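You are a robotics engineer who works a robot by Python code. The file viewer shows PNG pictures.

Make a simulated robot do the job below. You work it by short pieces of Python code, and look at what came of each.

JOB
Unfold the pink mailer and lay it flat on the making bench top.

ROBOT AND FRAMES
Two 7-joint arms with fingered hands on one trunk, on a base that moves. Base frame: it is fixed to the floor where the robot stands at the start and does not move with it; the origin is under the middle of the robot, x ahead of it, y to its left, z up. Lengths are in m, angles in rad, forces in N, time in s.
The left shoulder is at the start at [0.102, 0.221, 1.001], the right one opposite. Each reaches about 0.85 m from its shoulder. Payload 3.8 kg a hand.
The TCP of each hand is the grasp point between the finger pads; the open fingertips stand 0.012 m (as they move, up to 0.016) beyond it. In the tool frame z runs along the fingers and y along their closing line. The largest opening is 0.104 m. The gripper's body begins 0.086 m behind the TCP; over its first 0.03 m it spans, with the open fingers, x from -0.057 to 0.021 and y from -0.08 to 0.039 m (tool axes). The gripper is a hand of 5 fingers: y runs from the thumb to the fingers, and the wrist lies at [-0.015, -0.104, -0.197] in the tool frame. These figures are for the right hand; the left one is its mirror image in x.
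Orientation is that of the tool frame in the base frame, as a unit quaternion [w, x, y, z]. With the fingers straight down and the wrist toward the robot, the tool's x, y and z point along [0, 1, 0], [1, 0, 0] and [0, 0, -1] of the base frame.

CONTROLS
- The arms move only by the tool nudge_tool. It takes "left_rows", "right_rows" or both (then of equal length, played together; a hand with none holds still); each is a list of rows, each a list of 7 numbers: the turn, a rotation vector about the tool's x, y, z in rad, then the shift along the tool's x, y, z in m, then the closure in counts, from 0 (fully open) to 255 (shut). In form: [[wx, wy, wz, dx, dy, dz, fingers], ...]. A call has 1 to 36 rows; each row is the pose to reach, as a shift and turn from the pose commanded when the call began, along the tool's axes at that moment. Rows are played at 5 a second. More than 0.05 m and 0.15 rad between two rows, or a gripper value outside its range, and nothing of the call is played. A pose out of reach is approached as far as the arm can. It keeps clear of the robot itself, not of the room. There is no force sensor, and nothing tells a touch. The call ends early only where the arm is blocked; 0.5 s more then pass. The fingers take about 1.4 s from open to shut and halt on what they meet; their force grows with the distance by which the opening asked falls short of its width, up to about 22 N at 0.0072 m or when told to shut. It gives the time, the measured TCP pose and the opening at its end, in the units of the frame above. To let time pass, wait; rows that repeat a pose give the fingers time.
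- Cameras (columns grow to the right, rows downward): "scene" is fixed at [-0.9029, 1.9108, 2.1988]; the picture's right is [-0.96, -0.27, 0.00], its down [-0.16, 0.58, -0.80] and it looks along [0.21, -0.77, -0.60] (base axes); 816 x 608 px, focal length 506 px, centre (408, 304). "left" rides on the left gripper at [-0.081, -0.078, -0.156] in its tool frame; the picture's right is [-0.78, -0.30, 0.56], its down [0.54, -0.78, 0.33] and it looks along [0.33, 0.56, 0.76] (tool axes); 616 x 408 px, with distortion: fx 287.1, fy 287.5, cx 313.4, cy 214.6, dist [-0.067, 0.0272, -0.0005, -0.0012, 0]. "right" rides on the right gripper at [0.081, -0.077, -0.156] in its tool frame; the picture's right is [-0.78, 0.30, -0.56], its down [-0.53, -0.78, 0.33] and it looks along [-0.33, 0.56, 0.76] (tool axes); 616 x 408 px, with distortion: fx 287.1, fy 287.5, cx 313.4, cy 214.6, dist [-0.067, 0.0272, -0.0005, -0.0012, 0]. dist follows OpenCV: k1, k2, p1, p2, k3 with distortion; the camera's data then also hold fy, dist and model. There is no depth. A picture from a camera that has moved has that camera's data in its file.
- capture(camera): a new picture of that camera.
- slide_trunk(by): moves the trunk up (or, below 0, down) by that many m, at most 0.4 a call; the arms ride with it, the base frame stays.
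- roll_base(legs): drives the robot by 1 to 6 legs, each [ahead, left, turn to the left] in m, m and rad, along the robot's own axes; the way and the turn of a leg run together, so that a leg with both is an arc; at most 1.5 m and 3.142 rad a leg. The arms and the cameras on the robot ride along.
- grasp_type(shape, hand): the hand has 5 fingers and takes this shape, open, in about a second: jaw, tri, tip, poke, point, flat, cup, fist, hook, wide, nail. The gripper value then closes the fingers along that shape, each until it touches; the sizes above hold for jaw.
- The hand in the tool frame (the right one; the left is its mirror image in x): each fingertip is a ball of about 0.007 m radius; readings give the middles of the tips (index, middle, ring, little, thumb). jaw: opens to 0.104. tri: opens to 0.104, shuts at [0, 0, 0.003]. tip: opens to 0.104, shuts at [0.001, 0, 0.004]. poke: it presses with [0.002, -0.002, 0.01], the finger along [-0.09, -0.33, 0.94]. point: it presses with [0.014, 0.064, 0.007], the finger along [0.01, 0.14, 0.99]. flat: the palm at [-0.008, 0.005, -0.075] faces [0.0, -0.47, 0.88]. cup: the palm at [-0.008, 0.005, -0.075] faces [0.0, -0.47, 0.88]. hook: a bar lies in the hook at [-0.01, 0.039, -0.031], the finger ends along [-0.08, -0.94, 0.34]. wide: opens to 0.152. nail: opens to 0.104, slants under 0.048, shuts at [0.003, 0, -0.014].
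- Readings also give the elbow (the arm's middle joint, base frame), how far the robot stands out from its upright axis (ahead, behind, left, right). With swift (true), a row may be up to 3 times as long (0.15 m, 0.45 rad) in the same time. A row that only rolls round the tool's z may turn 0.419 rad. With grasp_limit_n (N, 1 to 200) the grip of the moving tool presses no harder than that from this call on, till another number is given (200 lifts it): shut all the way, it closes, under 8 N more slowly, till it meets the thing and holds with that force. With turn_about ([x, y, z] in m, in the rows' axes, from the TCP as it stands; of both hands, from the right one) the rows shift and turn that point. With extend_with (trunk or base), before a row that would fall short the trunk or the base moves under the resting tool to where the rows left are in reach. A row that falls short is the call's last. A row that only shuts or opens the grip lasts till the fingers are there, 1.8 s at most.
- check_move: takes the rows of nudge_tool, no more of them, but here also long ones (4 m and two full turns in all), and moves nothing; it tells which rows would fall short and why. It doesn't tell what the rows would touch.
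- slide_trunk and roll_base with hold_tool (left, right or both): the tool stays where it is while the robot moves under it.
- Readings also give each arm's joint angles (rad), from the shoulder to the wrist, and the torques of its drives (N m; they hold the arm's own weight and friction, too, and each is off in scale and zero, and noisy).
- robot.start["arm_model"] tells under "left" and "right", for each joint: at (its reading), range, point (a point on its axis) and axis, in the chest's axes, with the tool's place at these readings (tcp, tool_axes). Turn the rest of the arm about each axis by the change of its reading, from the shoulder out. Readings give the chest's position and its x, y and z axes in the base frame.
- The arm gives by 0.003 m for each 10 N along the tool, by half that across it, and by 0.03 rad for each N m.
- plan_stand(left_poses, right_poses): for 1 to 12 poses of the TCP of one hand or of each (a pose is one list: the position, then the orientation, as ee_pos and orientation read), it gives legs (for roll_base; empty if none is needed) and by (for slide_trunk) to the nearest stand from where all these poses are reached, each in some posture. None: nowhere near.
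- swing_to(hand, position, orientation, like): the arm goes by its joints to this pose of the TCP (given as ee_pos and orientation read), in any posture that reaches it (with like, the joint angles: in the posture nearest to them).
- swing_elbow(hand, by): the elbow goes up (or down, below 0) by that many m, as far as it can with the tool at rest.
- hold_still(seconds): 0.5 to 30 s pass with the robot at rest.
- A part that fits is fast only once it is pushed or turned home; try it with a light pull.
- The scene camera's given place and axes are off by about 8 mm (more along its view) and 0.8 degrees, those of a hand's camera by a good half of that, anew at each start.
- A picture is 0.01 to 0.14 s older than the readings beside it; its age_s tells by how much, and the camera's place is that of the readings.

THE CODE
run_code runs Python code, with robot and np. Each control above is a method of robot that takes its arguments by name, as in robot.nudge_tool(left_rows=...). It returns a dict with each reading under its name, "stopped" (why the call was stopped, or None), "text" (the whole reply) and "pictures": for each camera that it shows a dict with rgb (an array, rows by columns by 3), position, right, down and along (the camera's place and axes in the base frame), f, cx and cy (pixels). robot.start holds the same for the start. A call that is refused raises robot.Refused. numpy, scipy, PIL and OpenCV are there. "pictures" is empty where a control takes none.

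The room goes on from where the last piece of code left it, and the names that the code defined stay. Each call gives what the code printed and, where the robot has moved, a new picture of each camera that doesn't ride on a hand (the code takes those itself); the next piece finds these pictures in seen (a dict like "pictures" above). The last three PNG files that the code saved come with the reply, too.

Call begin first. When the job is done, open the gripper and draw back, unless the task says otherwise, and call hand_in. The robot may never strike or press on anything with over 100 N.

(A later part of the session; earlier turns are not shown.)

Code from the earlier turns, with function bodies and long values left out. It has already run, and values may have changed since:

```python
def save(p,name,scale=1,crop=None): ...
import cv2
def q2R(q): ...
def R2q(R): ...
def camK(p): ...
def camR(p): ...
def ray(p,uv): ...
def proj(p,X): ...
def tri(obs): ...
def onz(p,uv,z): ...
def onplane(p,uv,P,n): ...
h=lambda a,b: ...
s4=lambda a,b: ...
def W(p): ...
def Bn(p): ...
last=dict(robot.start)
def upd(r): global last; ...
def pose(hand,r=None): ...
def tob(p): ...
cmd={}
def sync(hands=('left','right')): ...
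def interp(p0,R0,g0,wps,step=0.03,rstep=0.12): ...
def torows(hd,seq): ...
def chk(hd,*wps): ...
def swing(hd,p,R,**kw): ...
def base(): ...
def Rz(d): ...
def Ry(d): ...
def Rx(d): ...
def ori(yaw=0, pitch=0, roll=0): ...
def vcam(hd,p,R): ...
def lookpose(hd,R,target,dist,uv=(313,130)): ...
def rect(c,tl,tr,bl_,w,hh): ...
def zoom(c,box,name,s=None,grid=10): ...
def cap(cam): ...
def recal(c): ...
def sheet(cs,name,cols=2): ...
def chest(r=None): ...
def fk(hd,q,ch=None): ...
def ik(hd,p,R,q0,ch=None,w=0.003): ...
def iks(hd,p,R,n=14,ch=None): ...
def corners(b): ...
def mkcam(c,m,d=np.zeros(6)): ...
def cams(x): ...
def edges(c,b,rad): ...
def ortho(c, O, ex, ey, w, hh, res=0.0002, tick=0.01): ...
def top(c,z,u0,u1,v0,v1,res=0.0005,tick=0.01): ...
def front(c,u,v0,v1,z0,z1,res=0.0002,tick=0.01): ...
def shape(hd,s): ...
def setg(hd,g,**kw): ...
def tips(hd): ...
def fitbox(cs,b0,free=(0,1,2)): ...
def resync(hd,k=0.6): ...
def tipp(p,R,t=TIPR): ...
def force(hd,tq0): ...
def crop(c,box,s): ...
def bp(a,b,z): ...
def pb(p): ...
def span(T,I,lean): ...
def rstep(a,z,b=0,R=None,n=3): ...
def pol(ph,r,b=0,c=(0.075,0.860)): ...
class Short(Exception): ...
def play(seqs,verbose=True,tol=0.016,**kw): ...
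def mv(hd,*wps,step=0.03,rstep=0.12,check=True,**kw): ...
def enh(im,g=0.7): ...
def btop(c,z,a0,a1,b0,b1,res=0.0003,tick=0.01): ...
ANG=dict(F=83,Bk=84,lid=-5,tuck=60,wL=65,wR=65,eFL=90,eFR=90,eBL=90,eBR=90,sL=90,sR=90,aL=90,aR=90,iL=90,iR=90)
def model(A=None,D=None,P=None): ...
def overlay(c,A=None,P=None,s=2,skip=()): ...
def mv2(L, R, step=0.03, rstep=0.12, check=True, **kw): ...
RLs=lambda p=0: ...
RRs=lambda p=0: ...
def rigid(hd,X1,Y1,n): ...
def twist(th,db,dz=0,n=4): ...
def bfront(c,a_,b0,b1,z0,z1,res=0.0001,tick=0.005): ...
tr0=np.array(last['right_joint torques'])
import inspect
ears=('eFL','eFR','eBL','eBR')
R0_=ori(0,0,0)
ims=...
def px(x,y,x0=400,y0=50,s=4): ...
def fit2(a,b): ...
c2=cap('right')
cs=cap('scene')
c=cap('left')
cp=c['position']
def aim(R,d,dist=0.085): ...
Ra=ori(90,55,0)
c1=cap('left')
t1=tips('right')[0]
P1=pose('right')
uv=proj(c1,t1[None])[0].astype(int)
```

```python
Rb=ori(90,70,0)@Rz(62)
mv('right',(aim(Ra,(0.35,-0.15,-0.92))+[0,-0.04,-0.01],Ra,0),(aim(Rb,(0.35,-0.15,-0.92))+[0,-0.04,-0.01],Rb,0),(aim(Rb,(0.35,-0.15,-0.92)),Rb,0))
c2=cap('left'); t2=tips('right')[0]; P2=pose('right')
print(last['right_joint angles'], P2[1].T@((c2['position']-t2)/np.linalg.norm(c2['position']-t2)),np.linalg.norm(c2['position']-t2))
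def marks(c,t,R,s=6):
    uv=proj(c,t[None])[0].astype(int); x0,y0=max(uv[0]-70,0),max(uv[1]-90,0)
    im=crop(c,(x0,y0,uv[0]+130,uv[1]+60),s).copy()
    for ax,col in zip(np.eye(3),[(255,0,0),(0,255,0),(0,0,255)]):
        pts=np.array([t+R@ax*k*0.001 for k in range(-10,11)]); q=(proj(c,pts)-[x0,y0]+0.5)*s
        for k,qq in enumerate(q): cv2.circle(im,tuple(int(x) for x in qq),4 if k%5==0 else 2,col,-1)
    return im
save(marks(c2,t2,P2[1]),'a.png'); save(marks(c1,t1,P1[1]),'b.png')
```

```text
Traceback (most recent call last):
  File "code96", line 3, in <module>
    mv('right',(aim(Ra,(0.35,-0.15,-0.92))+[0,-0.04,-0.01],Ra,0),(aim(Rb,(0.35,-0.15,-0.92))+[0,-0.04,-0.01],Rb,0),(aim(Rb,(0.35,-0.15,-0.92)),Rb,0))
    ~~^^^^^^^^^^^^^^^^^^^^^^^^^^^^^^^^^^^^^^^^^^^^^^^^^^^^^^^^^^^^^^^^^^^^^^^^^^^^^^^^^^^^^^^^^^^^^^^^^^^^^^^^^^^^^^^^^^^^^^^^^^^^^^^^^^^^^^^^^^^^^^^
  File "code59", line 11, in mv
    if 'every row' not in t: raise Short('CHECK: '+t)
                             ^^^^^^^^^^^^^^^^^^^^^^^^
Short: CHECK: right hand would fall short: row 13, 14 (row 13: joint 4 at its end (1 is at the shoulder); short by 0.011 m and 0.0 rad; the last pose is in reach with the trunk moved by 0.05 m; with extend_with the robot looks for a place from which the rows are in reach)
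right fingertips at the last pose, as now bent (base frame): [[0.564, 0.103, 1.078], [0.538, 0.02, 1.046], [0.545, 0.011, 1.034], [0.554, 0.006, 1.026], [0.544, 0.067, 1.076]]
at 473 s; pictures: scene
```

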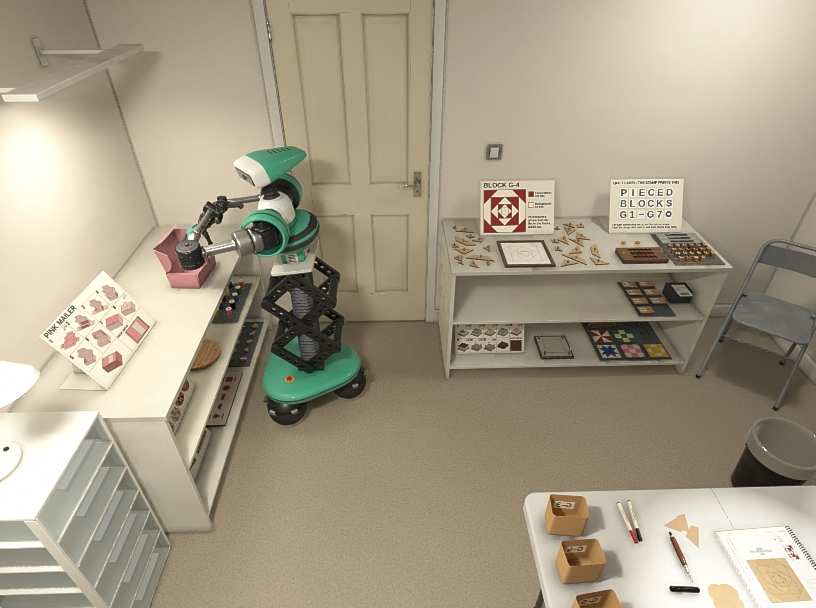

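```python
p,R=cmd['right']
mv2([([0.62,0.02,1.0],R0_,110),([0.665,0.03,1.02],R0_,110)],[(p+[0,-0.04,-0.01],R,0),(p+[0.045,-0.03,0.01],R,0)])
cp=cap('left')['position']
Rb=ori(90,70,0)@Rz(62)
mv('right',(aim(Rb,(0.35,-0.15,-0.92))+[0,-0.04,-0.01],Rb,0),(aim(Rb,(0.35,-0.15,-0.92)),Rb,0))
c2=cap('left'); t2=tips('right')[0]; P2=pose('right')
print(last['right_joint angles'], P2[1].T@((c2['position']-t2)/np.linalg.norm(c2['position']-t2)),np.linalg.norm(c2['position']-t2))
def marks(c,t,R,s=6):
    uv=proj(c,t[None])[0].astype(int); x0,y0=max(uv[0]-70,0),max(uv[1]-90,0)
    im=crop(c,(x0,y0,uv[0]+130,uv[1]+60),s).copy()
    for ax,col in zip(np.eye(3),[(255,0,0),(0,255,0),(0,0,255)]):
        pts=np.array([t+R@ax*k*0.001 for k in range(-10,11)]); q=(proj(c,pts)-[x0,y0]+0.5)*s
        for k,qq in enumerate(q): cv2.circle(im,tuple(int(x) for x in qq),4 if k%5==0 else 2,col,-1)
    return im
save(marks(c2,t2,P2[1]),'a.png'); save(marks(c1,t1,P1[1]),'b.png')
```

```text
left at [0.6655 0.032  1.0206] err [0.0005 0.002  0.0006] 0.002 w 0.0869
right at [ 0.6293 -0.1377  1.0363] err [ 0.0011 -0.      0.0003] 0.007 w 0.0959
right at [ 0.5677 -0.0778  1.0593] err [0.0009 0.0001 0.0001] 0.003 w 0.0959
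[-0.464, 1.145, 0.271, 2.482, 2.377, -0.307, -0.309] [ 0.9809  0.1187 -0.1539] 0.08491105214663146
at 477 s; pictures: scene, a.png, b.png
```

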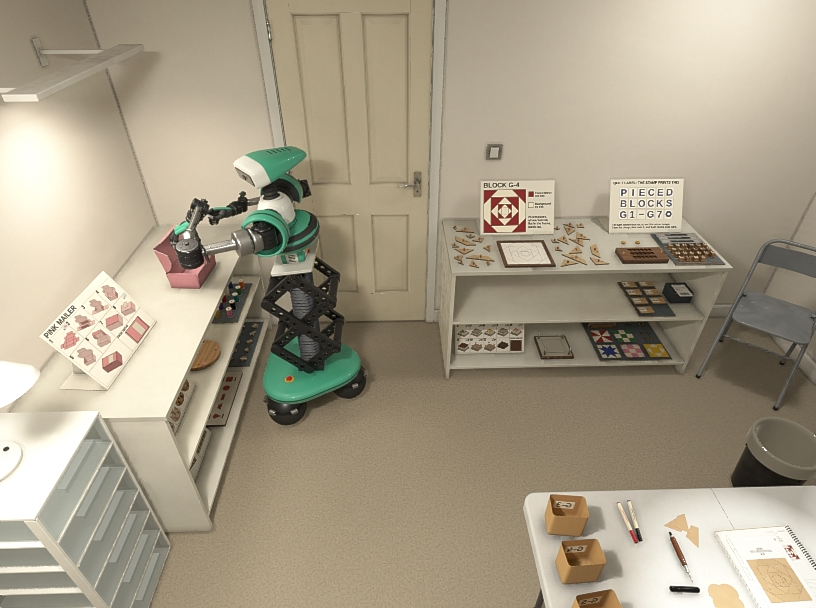

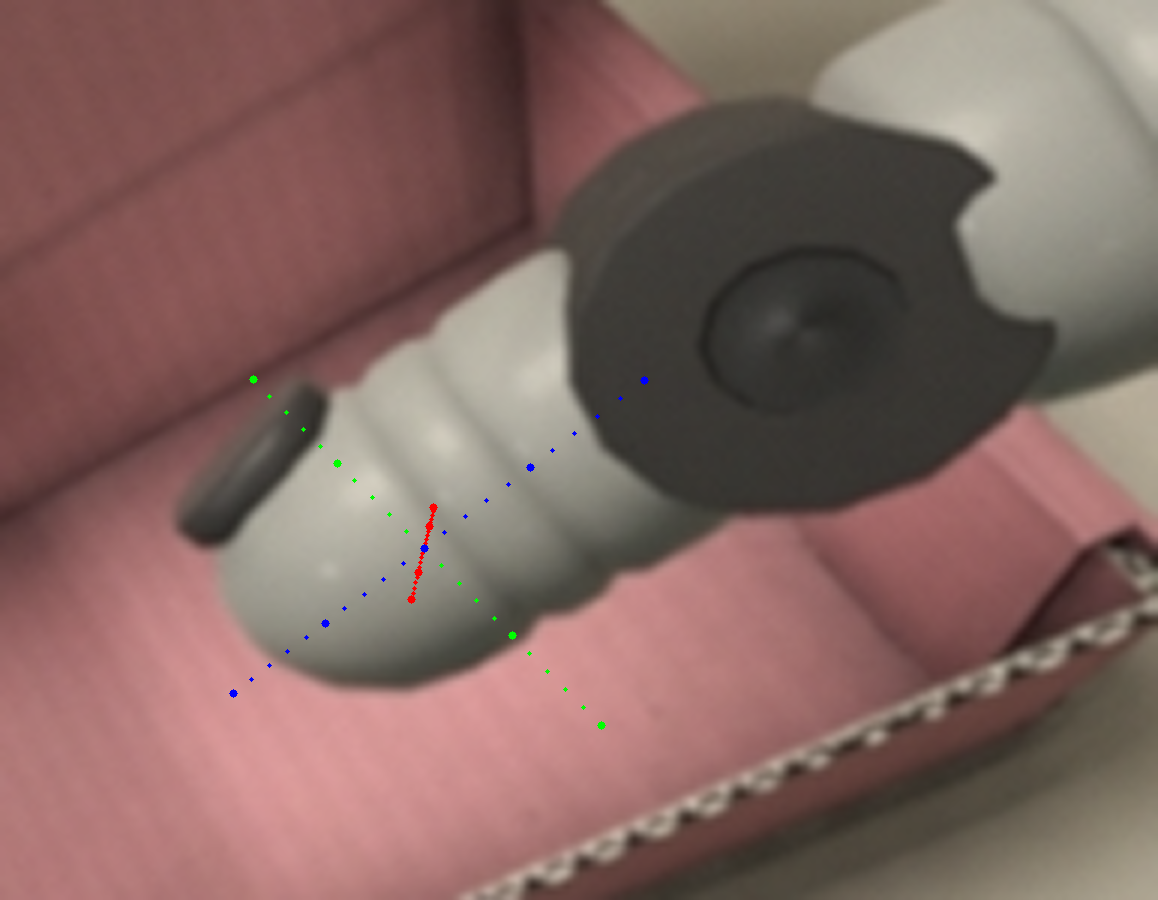

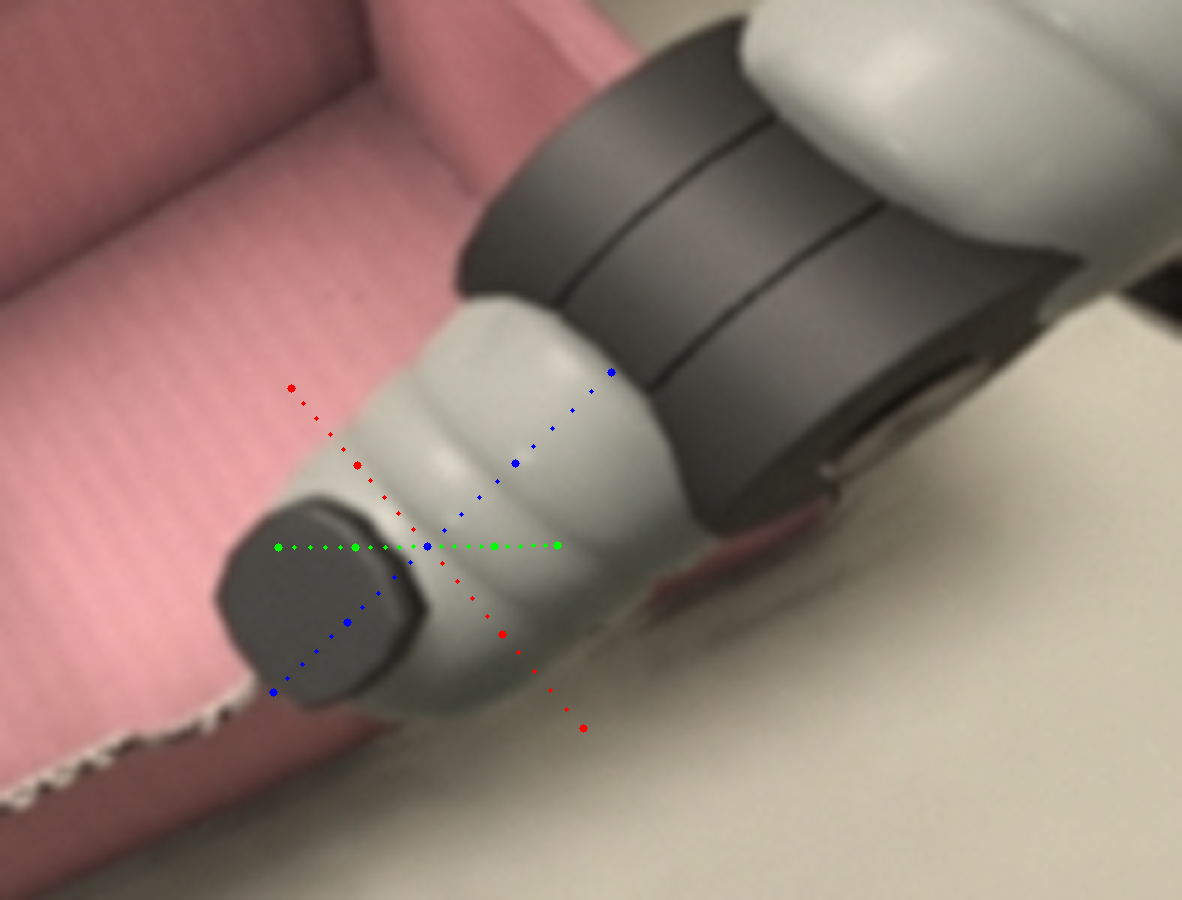

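```python
p,R=cmd['right']
mv('right',(p+[0,-0.06,0],R,0),([0.64,-0.22,1.02],ori(90,45,0),0),([0.68,-0.27,0.95],ori(90,0,0),0))
print(last['right_joint angles'])
mv('left',([0.64,0.0,0.97],R0_,110),([0.64,-0.04,0.93],R0_,110))
shape('left','jaw'); setg('left',255); print(np.round(last['left_fingertips'],4))
cl=cap('left'); cr=cap('right')
save(overlay(cl,ANG,(0.742,-0.075,-5),s=2,skip=ears),'a.png'); save(overlay(cr,ANG,(0.742,-0.075,-5),s=2,skip=ears),'b.png')
```

```text
right at [ 0.6786 -0.2698  0.9481] err [-0.0014  0.0002 -0.0019] 0.004 w 0.0959
[0.822, 1.004, -0.48, 1.63, 1.758, -1.63, -1.136]
left at [ 0.6428 -0.0397  0.929 ] err [ 0.0028  0.0003 -0.001 ] 0.003 w 0.0869
[[-0.008  -0.0016  0.0025]
 [ 0.0106  0.003   0.0037]
 [ 0.027   0.0024  0.0002]
 [ 0.0434  0.0051 -0.0118]
 [ 0.0022 -0.0018  0.0018]]
at 490 s; pictures: scene, a.png, b.png
```

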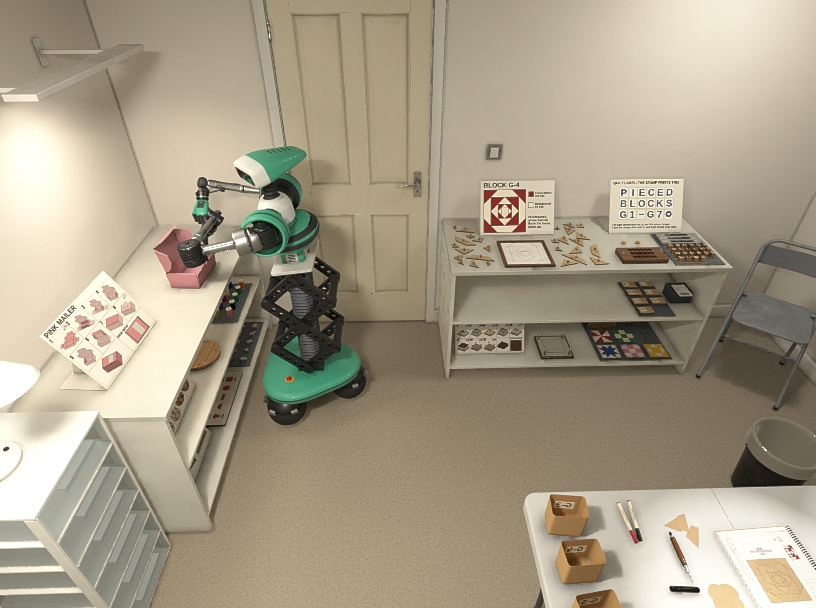

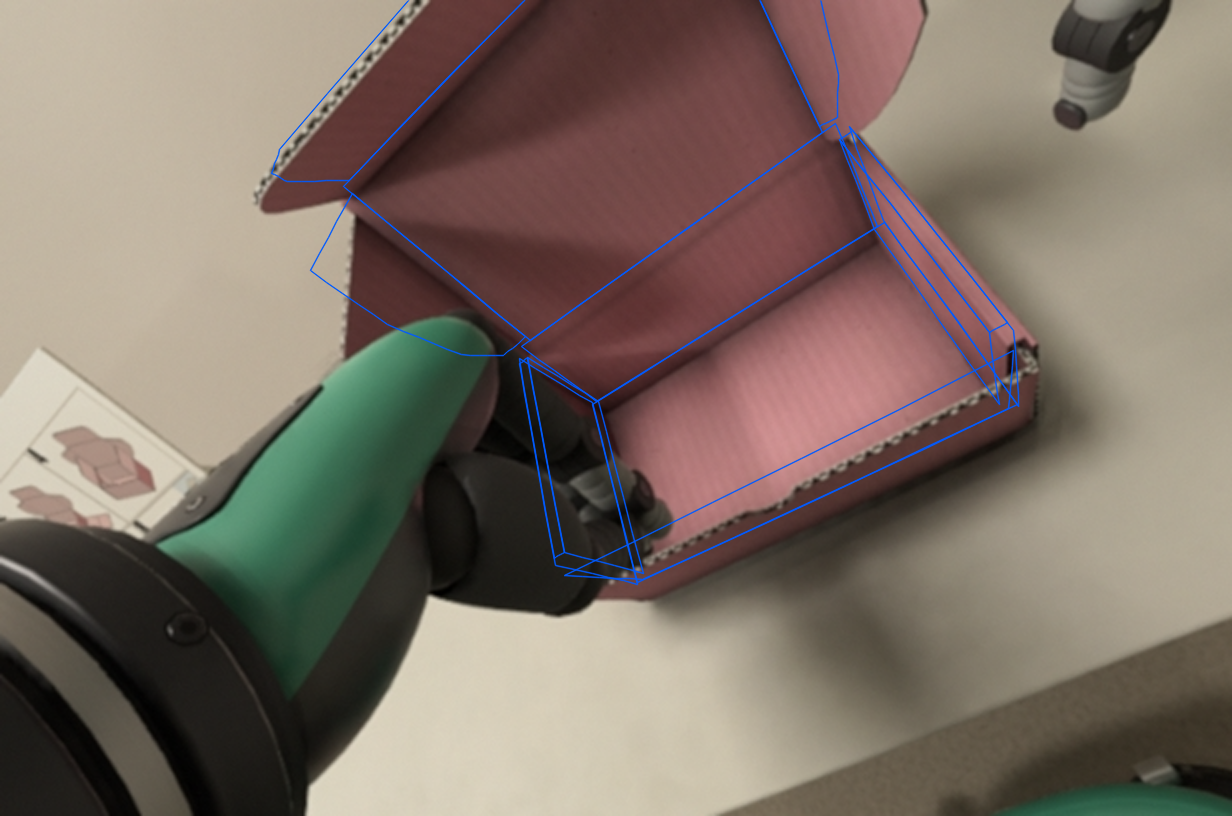

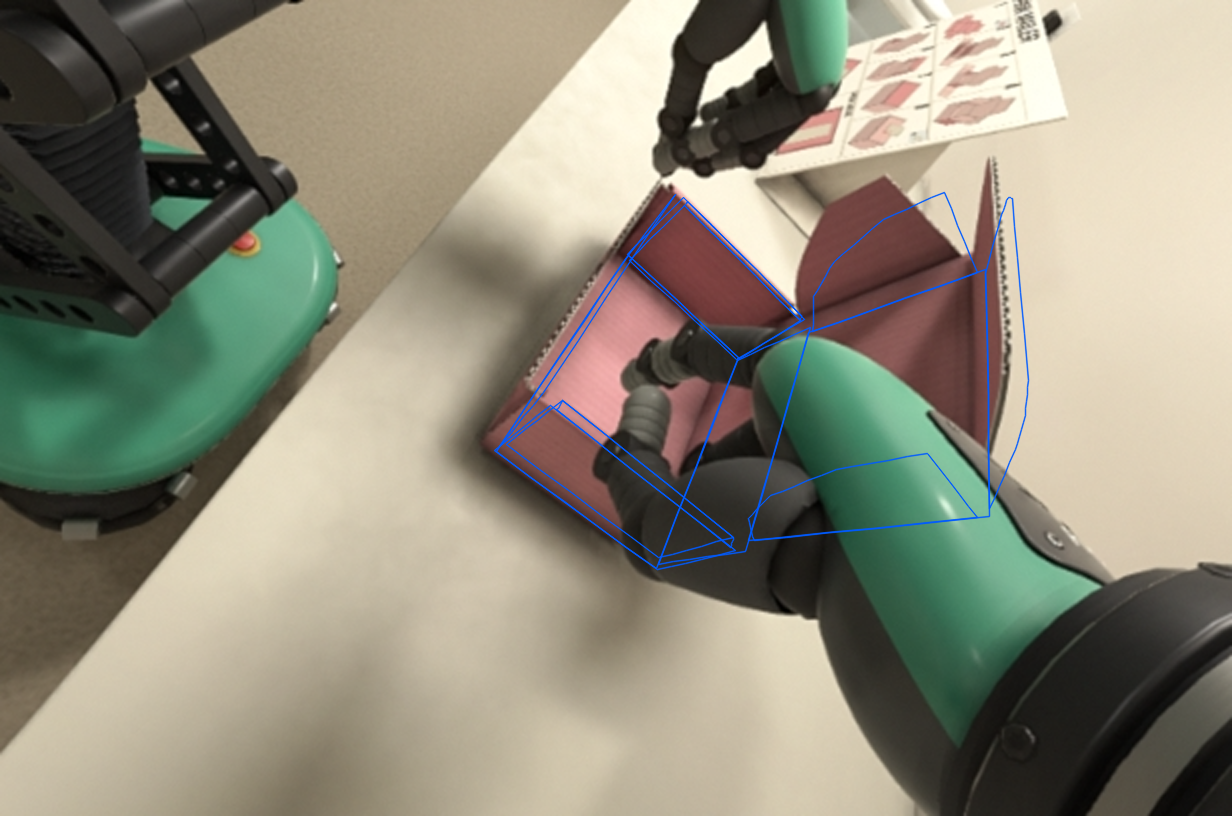

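```python
from scipy.optimize import least_squares
def fitbox(obs,x0):
    def res(x):
        out=[]
        for c,uv,q in obs:
            P=np.array([x[0],x[1],0])+Rz(x[2])@np.array(q); out+=list(proj(c,P[None])[0]-np.array(uv))
        return out
    r=least_squares(res,x0); print(r.x,np.round(r.fun,1)); return r.x
obs=[(cl,h(1034,343),(-0.0675,-0.114,0.8625)),(cl,h(1008,348),(-0.064,-0.105,0.8625)),(cl,h(878,243),(0.0675,-0.104,0.7845)),(cl,h(853,133),(0.0675,-0.114,0.8625)),
     (cr,h(485,445),(-0.070,-0.114,0.783)),(cr,h(670,186),(-0.0675,0.114,0.8625)),(cr,h(803,315),(0.0675,0.114,0.8625))]
x=fitbox(obs,[0.735,-0.075,-4]); BX=np.array([x[0],x[1],0.]); BY=x[2]
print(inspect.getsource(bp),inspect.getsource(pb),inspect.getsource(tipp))
```

```text
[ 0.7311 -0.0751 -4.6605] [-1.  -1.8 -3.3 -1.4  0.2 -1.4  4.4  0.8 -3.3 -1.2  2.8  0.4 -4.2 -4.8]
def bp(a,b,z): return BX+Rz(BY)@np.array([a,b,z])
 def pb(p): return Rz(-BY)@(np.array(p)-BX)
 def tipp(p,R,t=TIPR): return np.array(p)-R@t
at 490 s; pictures: none, as the robot has not moved
```

```python
RL=ori(BY,0,0)
mv('left',(bp(-0.07,0.0,0.90),RL,255),(bp(-0.012,-0.002,0.885),RL,255),(bp(-0.012,-0.002,0.80),RL,255))
t0=np.array(last['left_joint torques'])
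for z in [0.794,0.790,0.786]:
    mv('left',(bp(-0.012,-0.002,z),RL,255,2),verbose=False); print(z,pb(pose('left')[0]),force('left',t0),[round(t[2],4) for t in tips('left')])
RR=ori(90+BY,0,0)
mv('right',(tipp(bp(-0.03,-0.13,0.90),RR),RR,0),(tipp(bp(-0.028,-0.09,0.885),RR),RR,0))
cl=cap('left'); cr=cap('right'); save(cl,'a.png',2); save(cr,'b.png',2); print([pb(t) for t in tips('right')])
```

```text
left at [ 0.7197 -0.0763  0.8006] err [ 0.0007 -0.0001  0.0006] 0.002 w 0.0003
0.794 [-0.0101 -0.0016  0.795 ] [ 1.9 -0.8  0.5] [np.float64(0.7918), np.float64(0.791), np.float64(0.7949), np.float64(0.8069), np.float64(0.7926)]
0.79 [-0.0108 -0.0024  0.7938] [1.1 0.1 7.9] [np.float64(0.7918), np.float64(0.791), np.float64(0.7936), np.float64(0.8057), np.float64(0.7914)]
0.786 [-0.0108 -0.0025  0.7936] [ 1.   1.4 14.7] [np.float64(0.7916), np.float64(0.7904), np.float64(0.7935), np.float64(0.8055), np.float64(0.7918)]
right at [ 0.705  -0.2267  0.8832] err [ 0.0002 -0.0002 -0.0013] 0.006 w 0.0959
[array([-0.0274, -0.0904,  0.8842]), array([-0.0042, -0.16  ,  0.9403]), array([ 0.0114, -0.163 ,  0.9464]), array([ 0.0234, -0.1613,  0.9503]), array([-0.0325, -0.1224,  0.91  ])]
at 499 s; pictures: scene, a.png, b.png
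```

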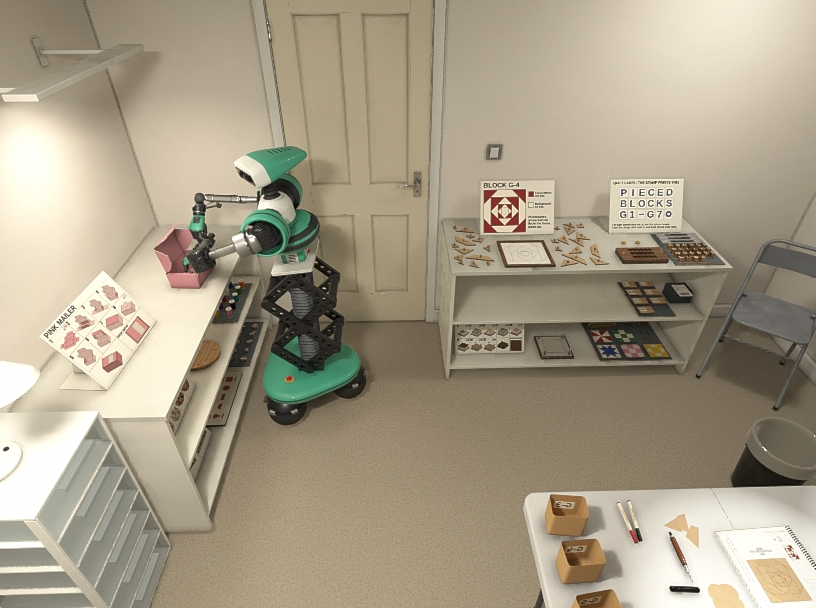

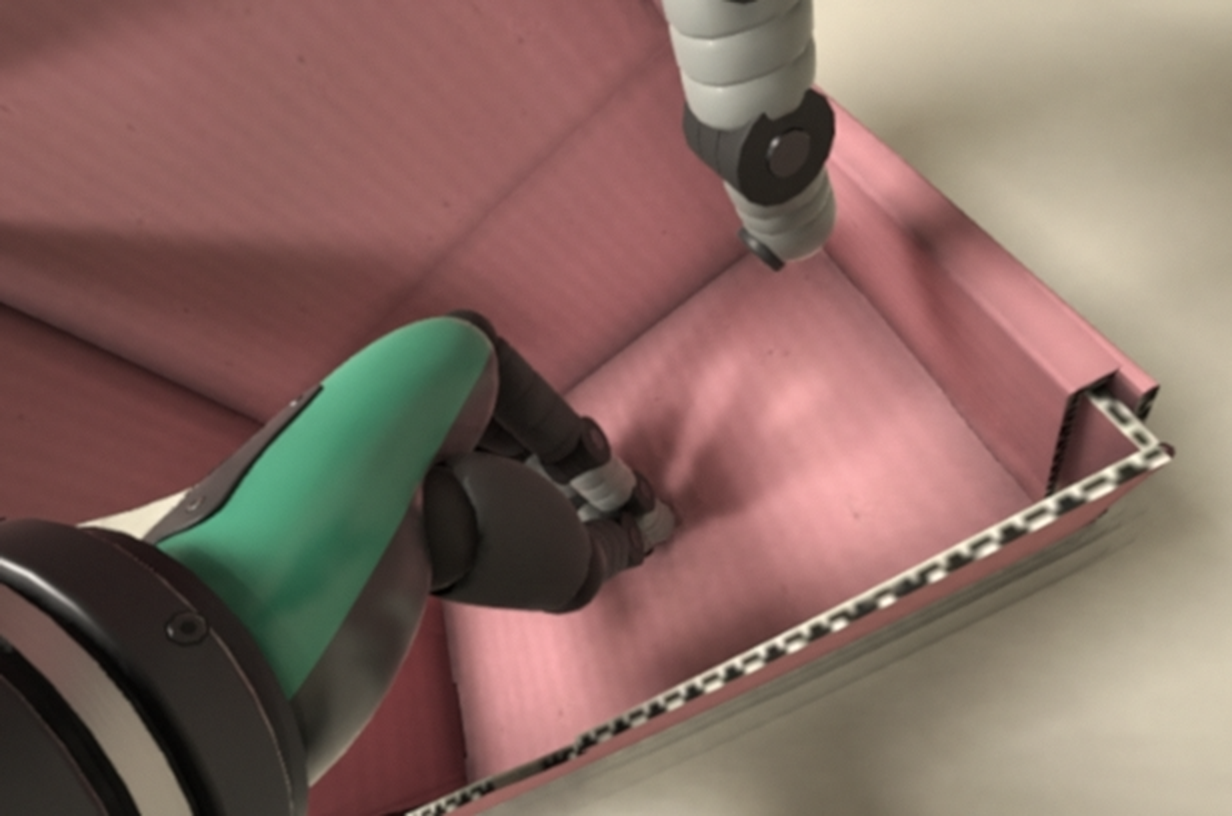

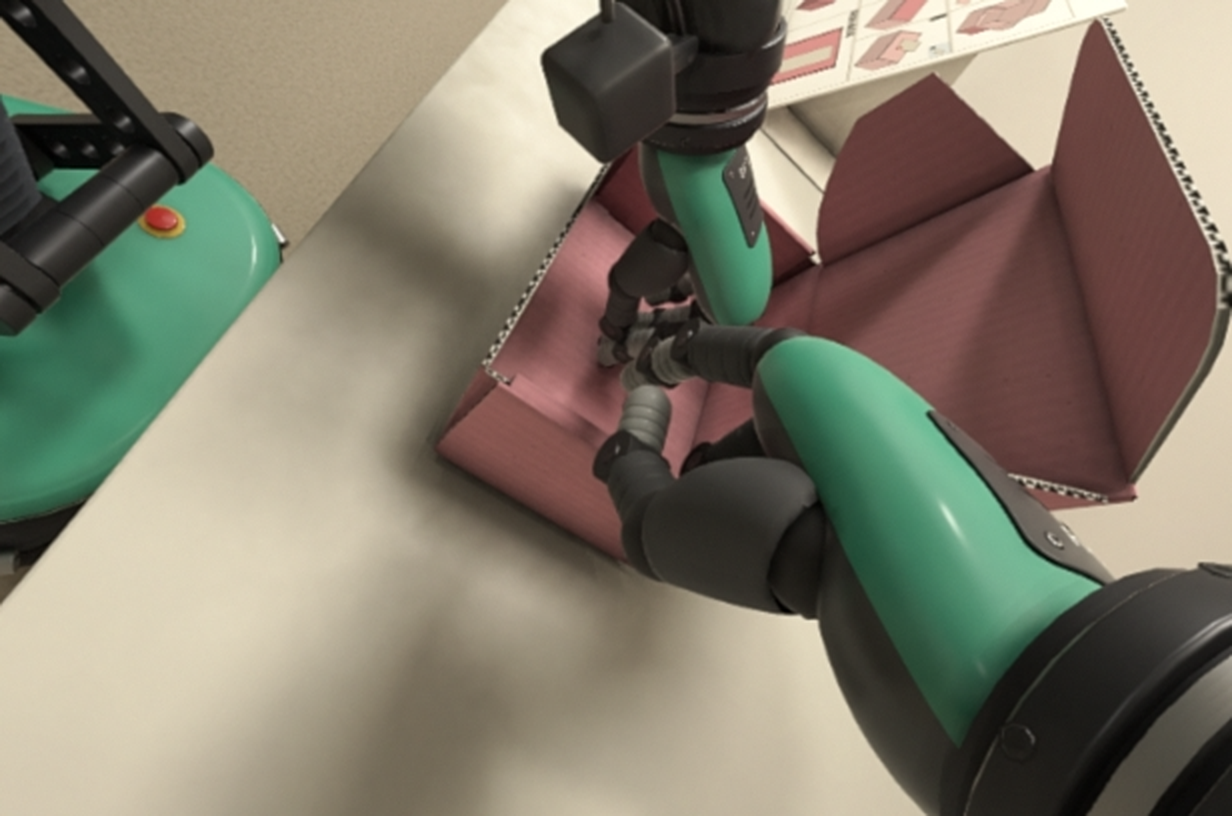

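```python
mv('left',(bp(-0.012,-0.002,0.779),RL,255,2),verbose=False); print(force('left',t0))
def rt(a,b,z,R=None,n=2,pic=True):
    R=RR if R is None else R
    mv('right',(tipp(bp(a,b,z),R),R,0,n),verbose=False)
    print((a,b,z),'tip',pb(tips('right')[0]),'tcp err',(pose('right')[0]-cmd['right'][0]).round(4),'F',force('right',tr0),'L',force('left',t0))
    if pic: ims.append(cap('left'))
ims=[]
rt(-0.025,-0.092,0.858,n=3); tr0=np.array(last['right_joint torques'])
for b in [-0.099,-0.105,-0.111]: rt(-0.025,b,0.858)
sheet([crop(c,(400,80,600,270),4) for c in ims],'a.png',2)
```

```text
[-3.1  4.4 28. ]
(-0.025, -0.092, 0.858) tip [-0.0246 -0.0913  0.8598] tcp err [0.0001 0.001  0.0014] F [ 5.4  2.2 -1. ] L [-1.9  4.  24.4]
(-0.025, -0.099, 0.858) tip [-0.0238 -0.098   0.8579] tcp err [0.002  0.0007 0.0006] F [ 2.   2.5 -2.7] L [-2.2  3.9 24.8]
(-0.025, -0.105, 0.858) tip [-0.0242 -0.099   0.8597] tcp err [0.001  0.0025 0.0002] F [ 1.8  5.6 -3. ] L [-2.3  2.7 25.4]
(-0.025, -0.111, 0.858) tip [-0.025  -0.1044  0.8585] tcp err [-0.      0.0032 -0.001 ] F [ 3.9 10.6 -3.4] L [-1.9 -2.1 24.7]
at 504 s; pictures: scene, a.png
```

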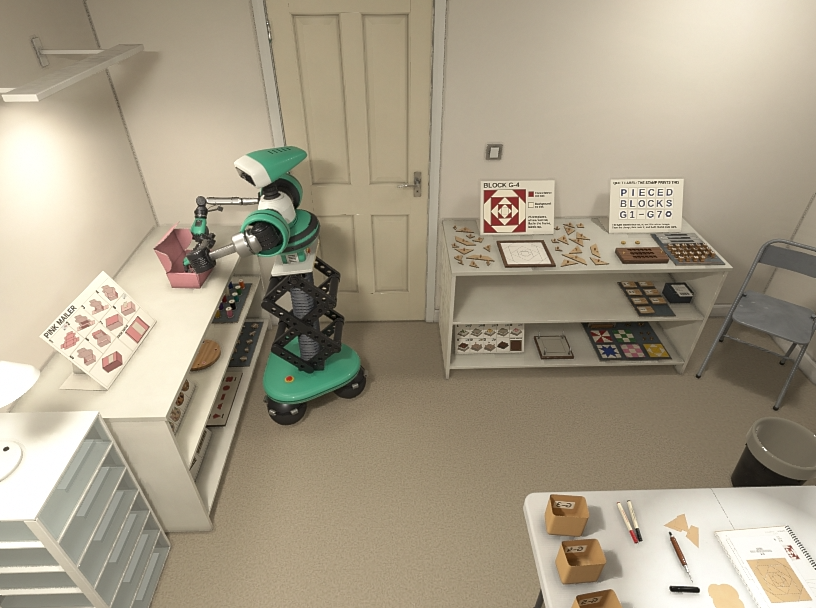

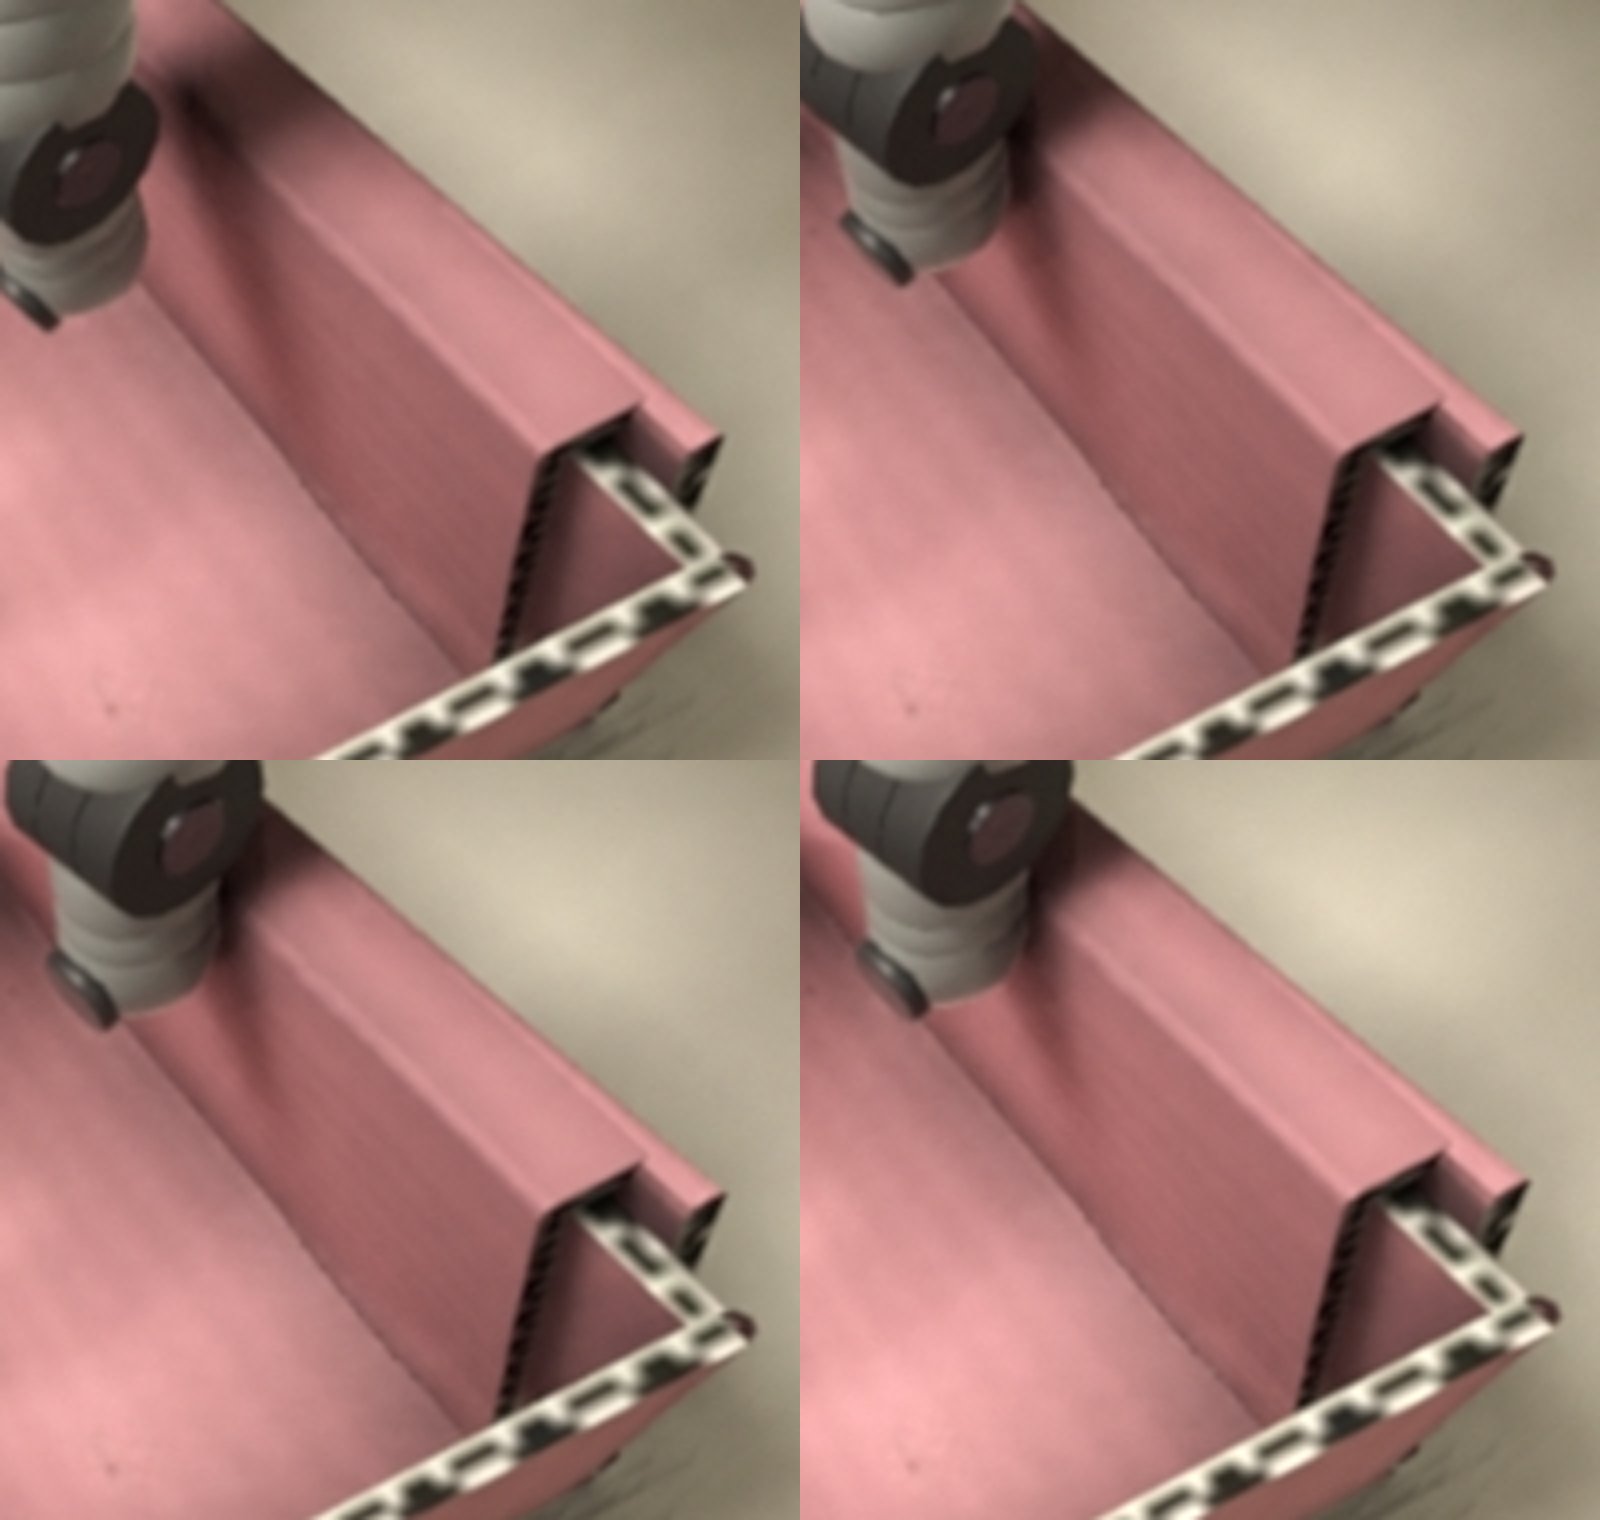

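```python
ims=ims[-1:]
rt(-0.025,-0.118,0.859); rt(-0.025,-0.123,0.862); rt(-0.025,-0.124,0.865); rt(-0.025,-0.124,0.868); rt(-0.025,-0.124,0.871)
sheet([crop(c,(400,80,600,270),3) for c in ims],'a.png',3)
```

```text
(-0.025, -0.118, 0.859) tip [-0.0253 -0.1053  0.8611] tcp err [ 0.0003  0.0067 -0.0004] F [ 5.5 15.9 -5.2] L [-0.9 -5.9 22.9]
(-0.025, -0.123, 0.862) tip [-0.0233 -0.1128  0.8614] tcp err [ 0.0018  0.007  -0.0017] F [ 6.3 18.7 -6.1] L [-2.2 -7.5 23.4]
(-0.025, -0.124, 0.865) tip [-0.0261 -0.1189  0.8627] tcp err [ 0.      0.0059 -0.0026] F [ 6.4 18.5 -7.6] L [-0.8 -9.2 21.5]
(-0.025, -0.124, 0.868) tip [-0.0255 -0.1227  0.8656] tcp err [ 0.0002  0.0038 -0.0008] F [ 5.2 14.7 -3.3] L [-1.7 -7.3 23.1]
(-0.025, -0.124, 0.871) tip [-0.0233 -0.1312  0.8696] tcp err [0.0008 0.0015 0.0008] F [ 3.4  6.6 -0. ] L [-1.1 -6.3 22.7]
at 509 s; pictures: scene, a.png
```

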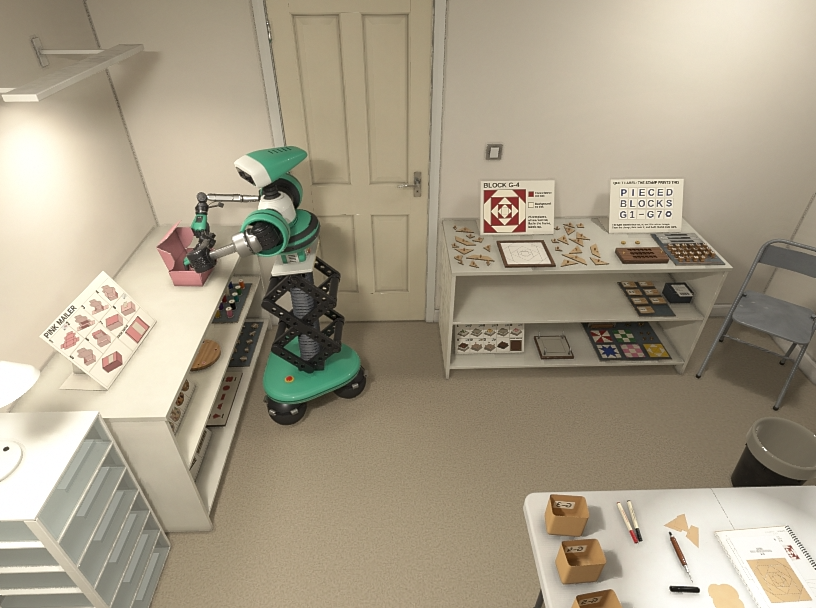

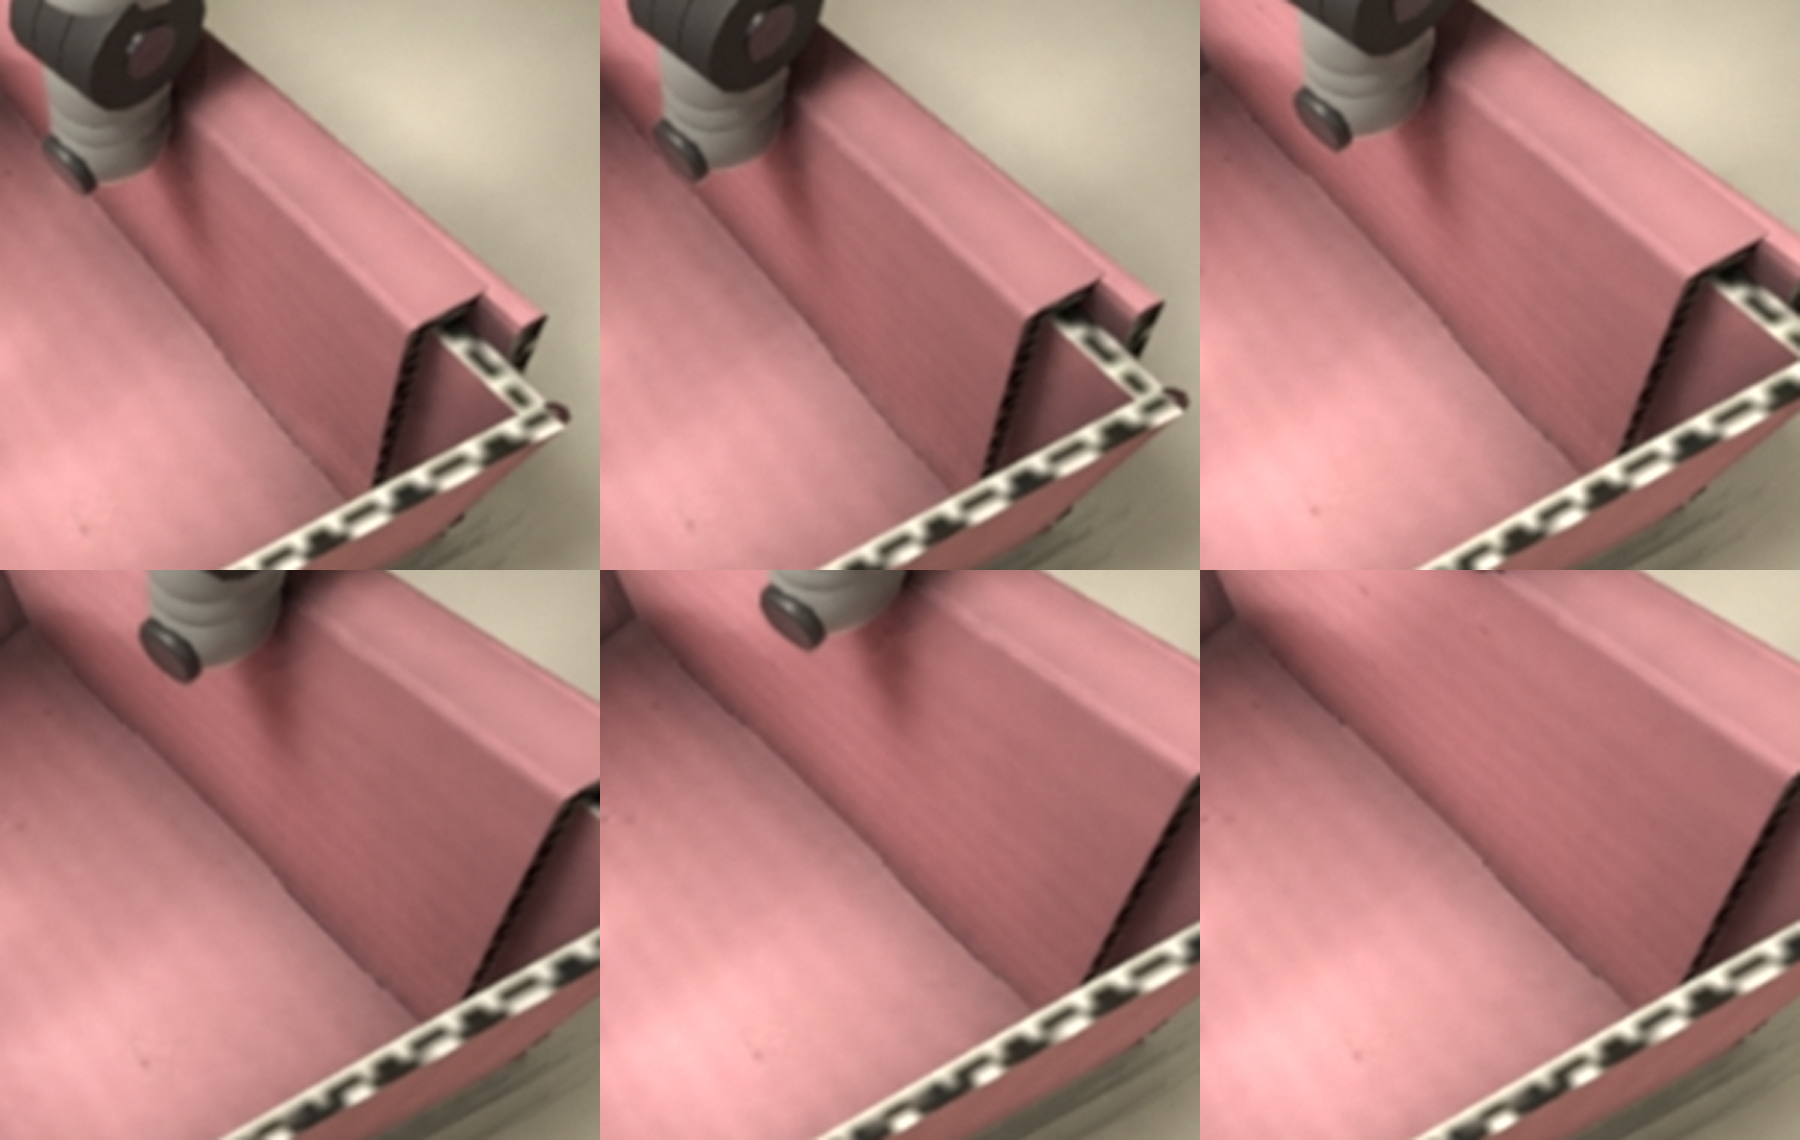

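```python
rt(-0.025,-0.124,0.90,pic=False)
mv('left',(bp(-0.012,-0.002,0.790),RL,255,2),verbose=False)
cl=cap('left'); cr=cap('right'); save(cl,'a.png',2); save(cr,'b.png',2)
```

```text
(-0.025, -0.124, 0.9) tip [-0.0246 -0.1237  0.8977] tcp err [-0.0001  0.0001 -0.0022] F [ 1.3  1.5 -2.4] L [-1.2 -5.7 22.5]
at 511 s; pictures: scene, a.png, b.png
```

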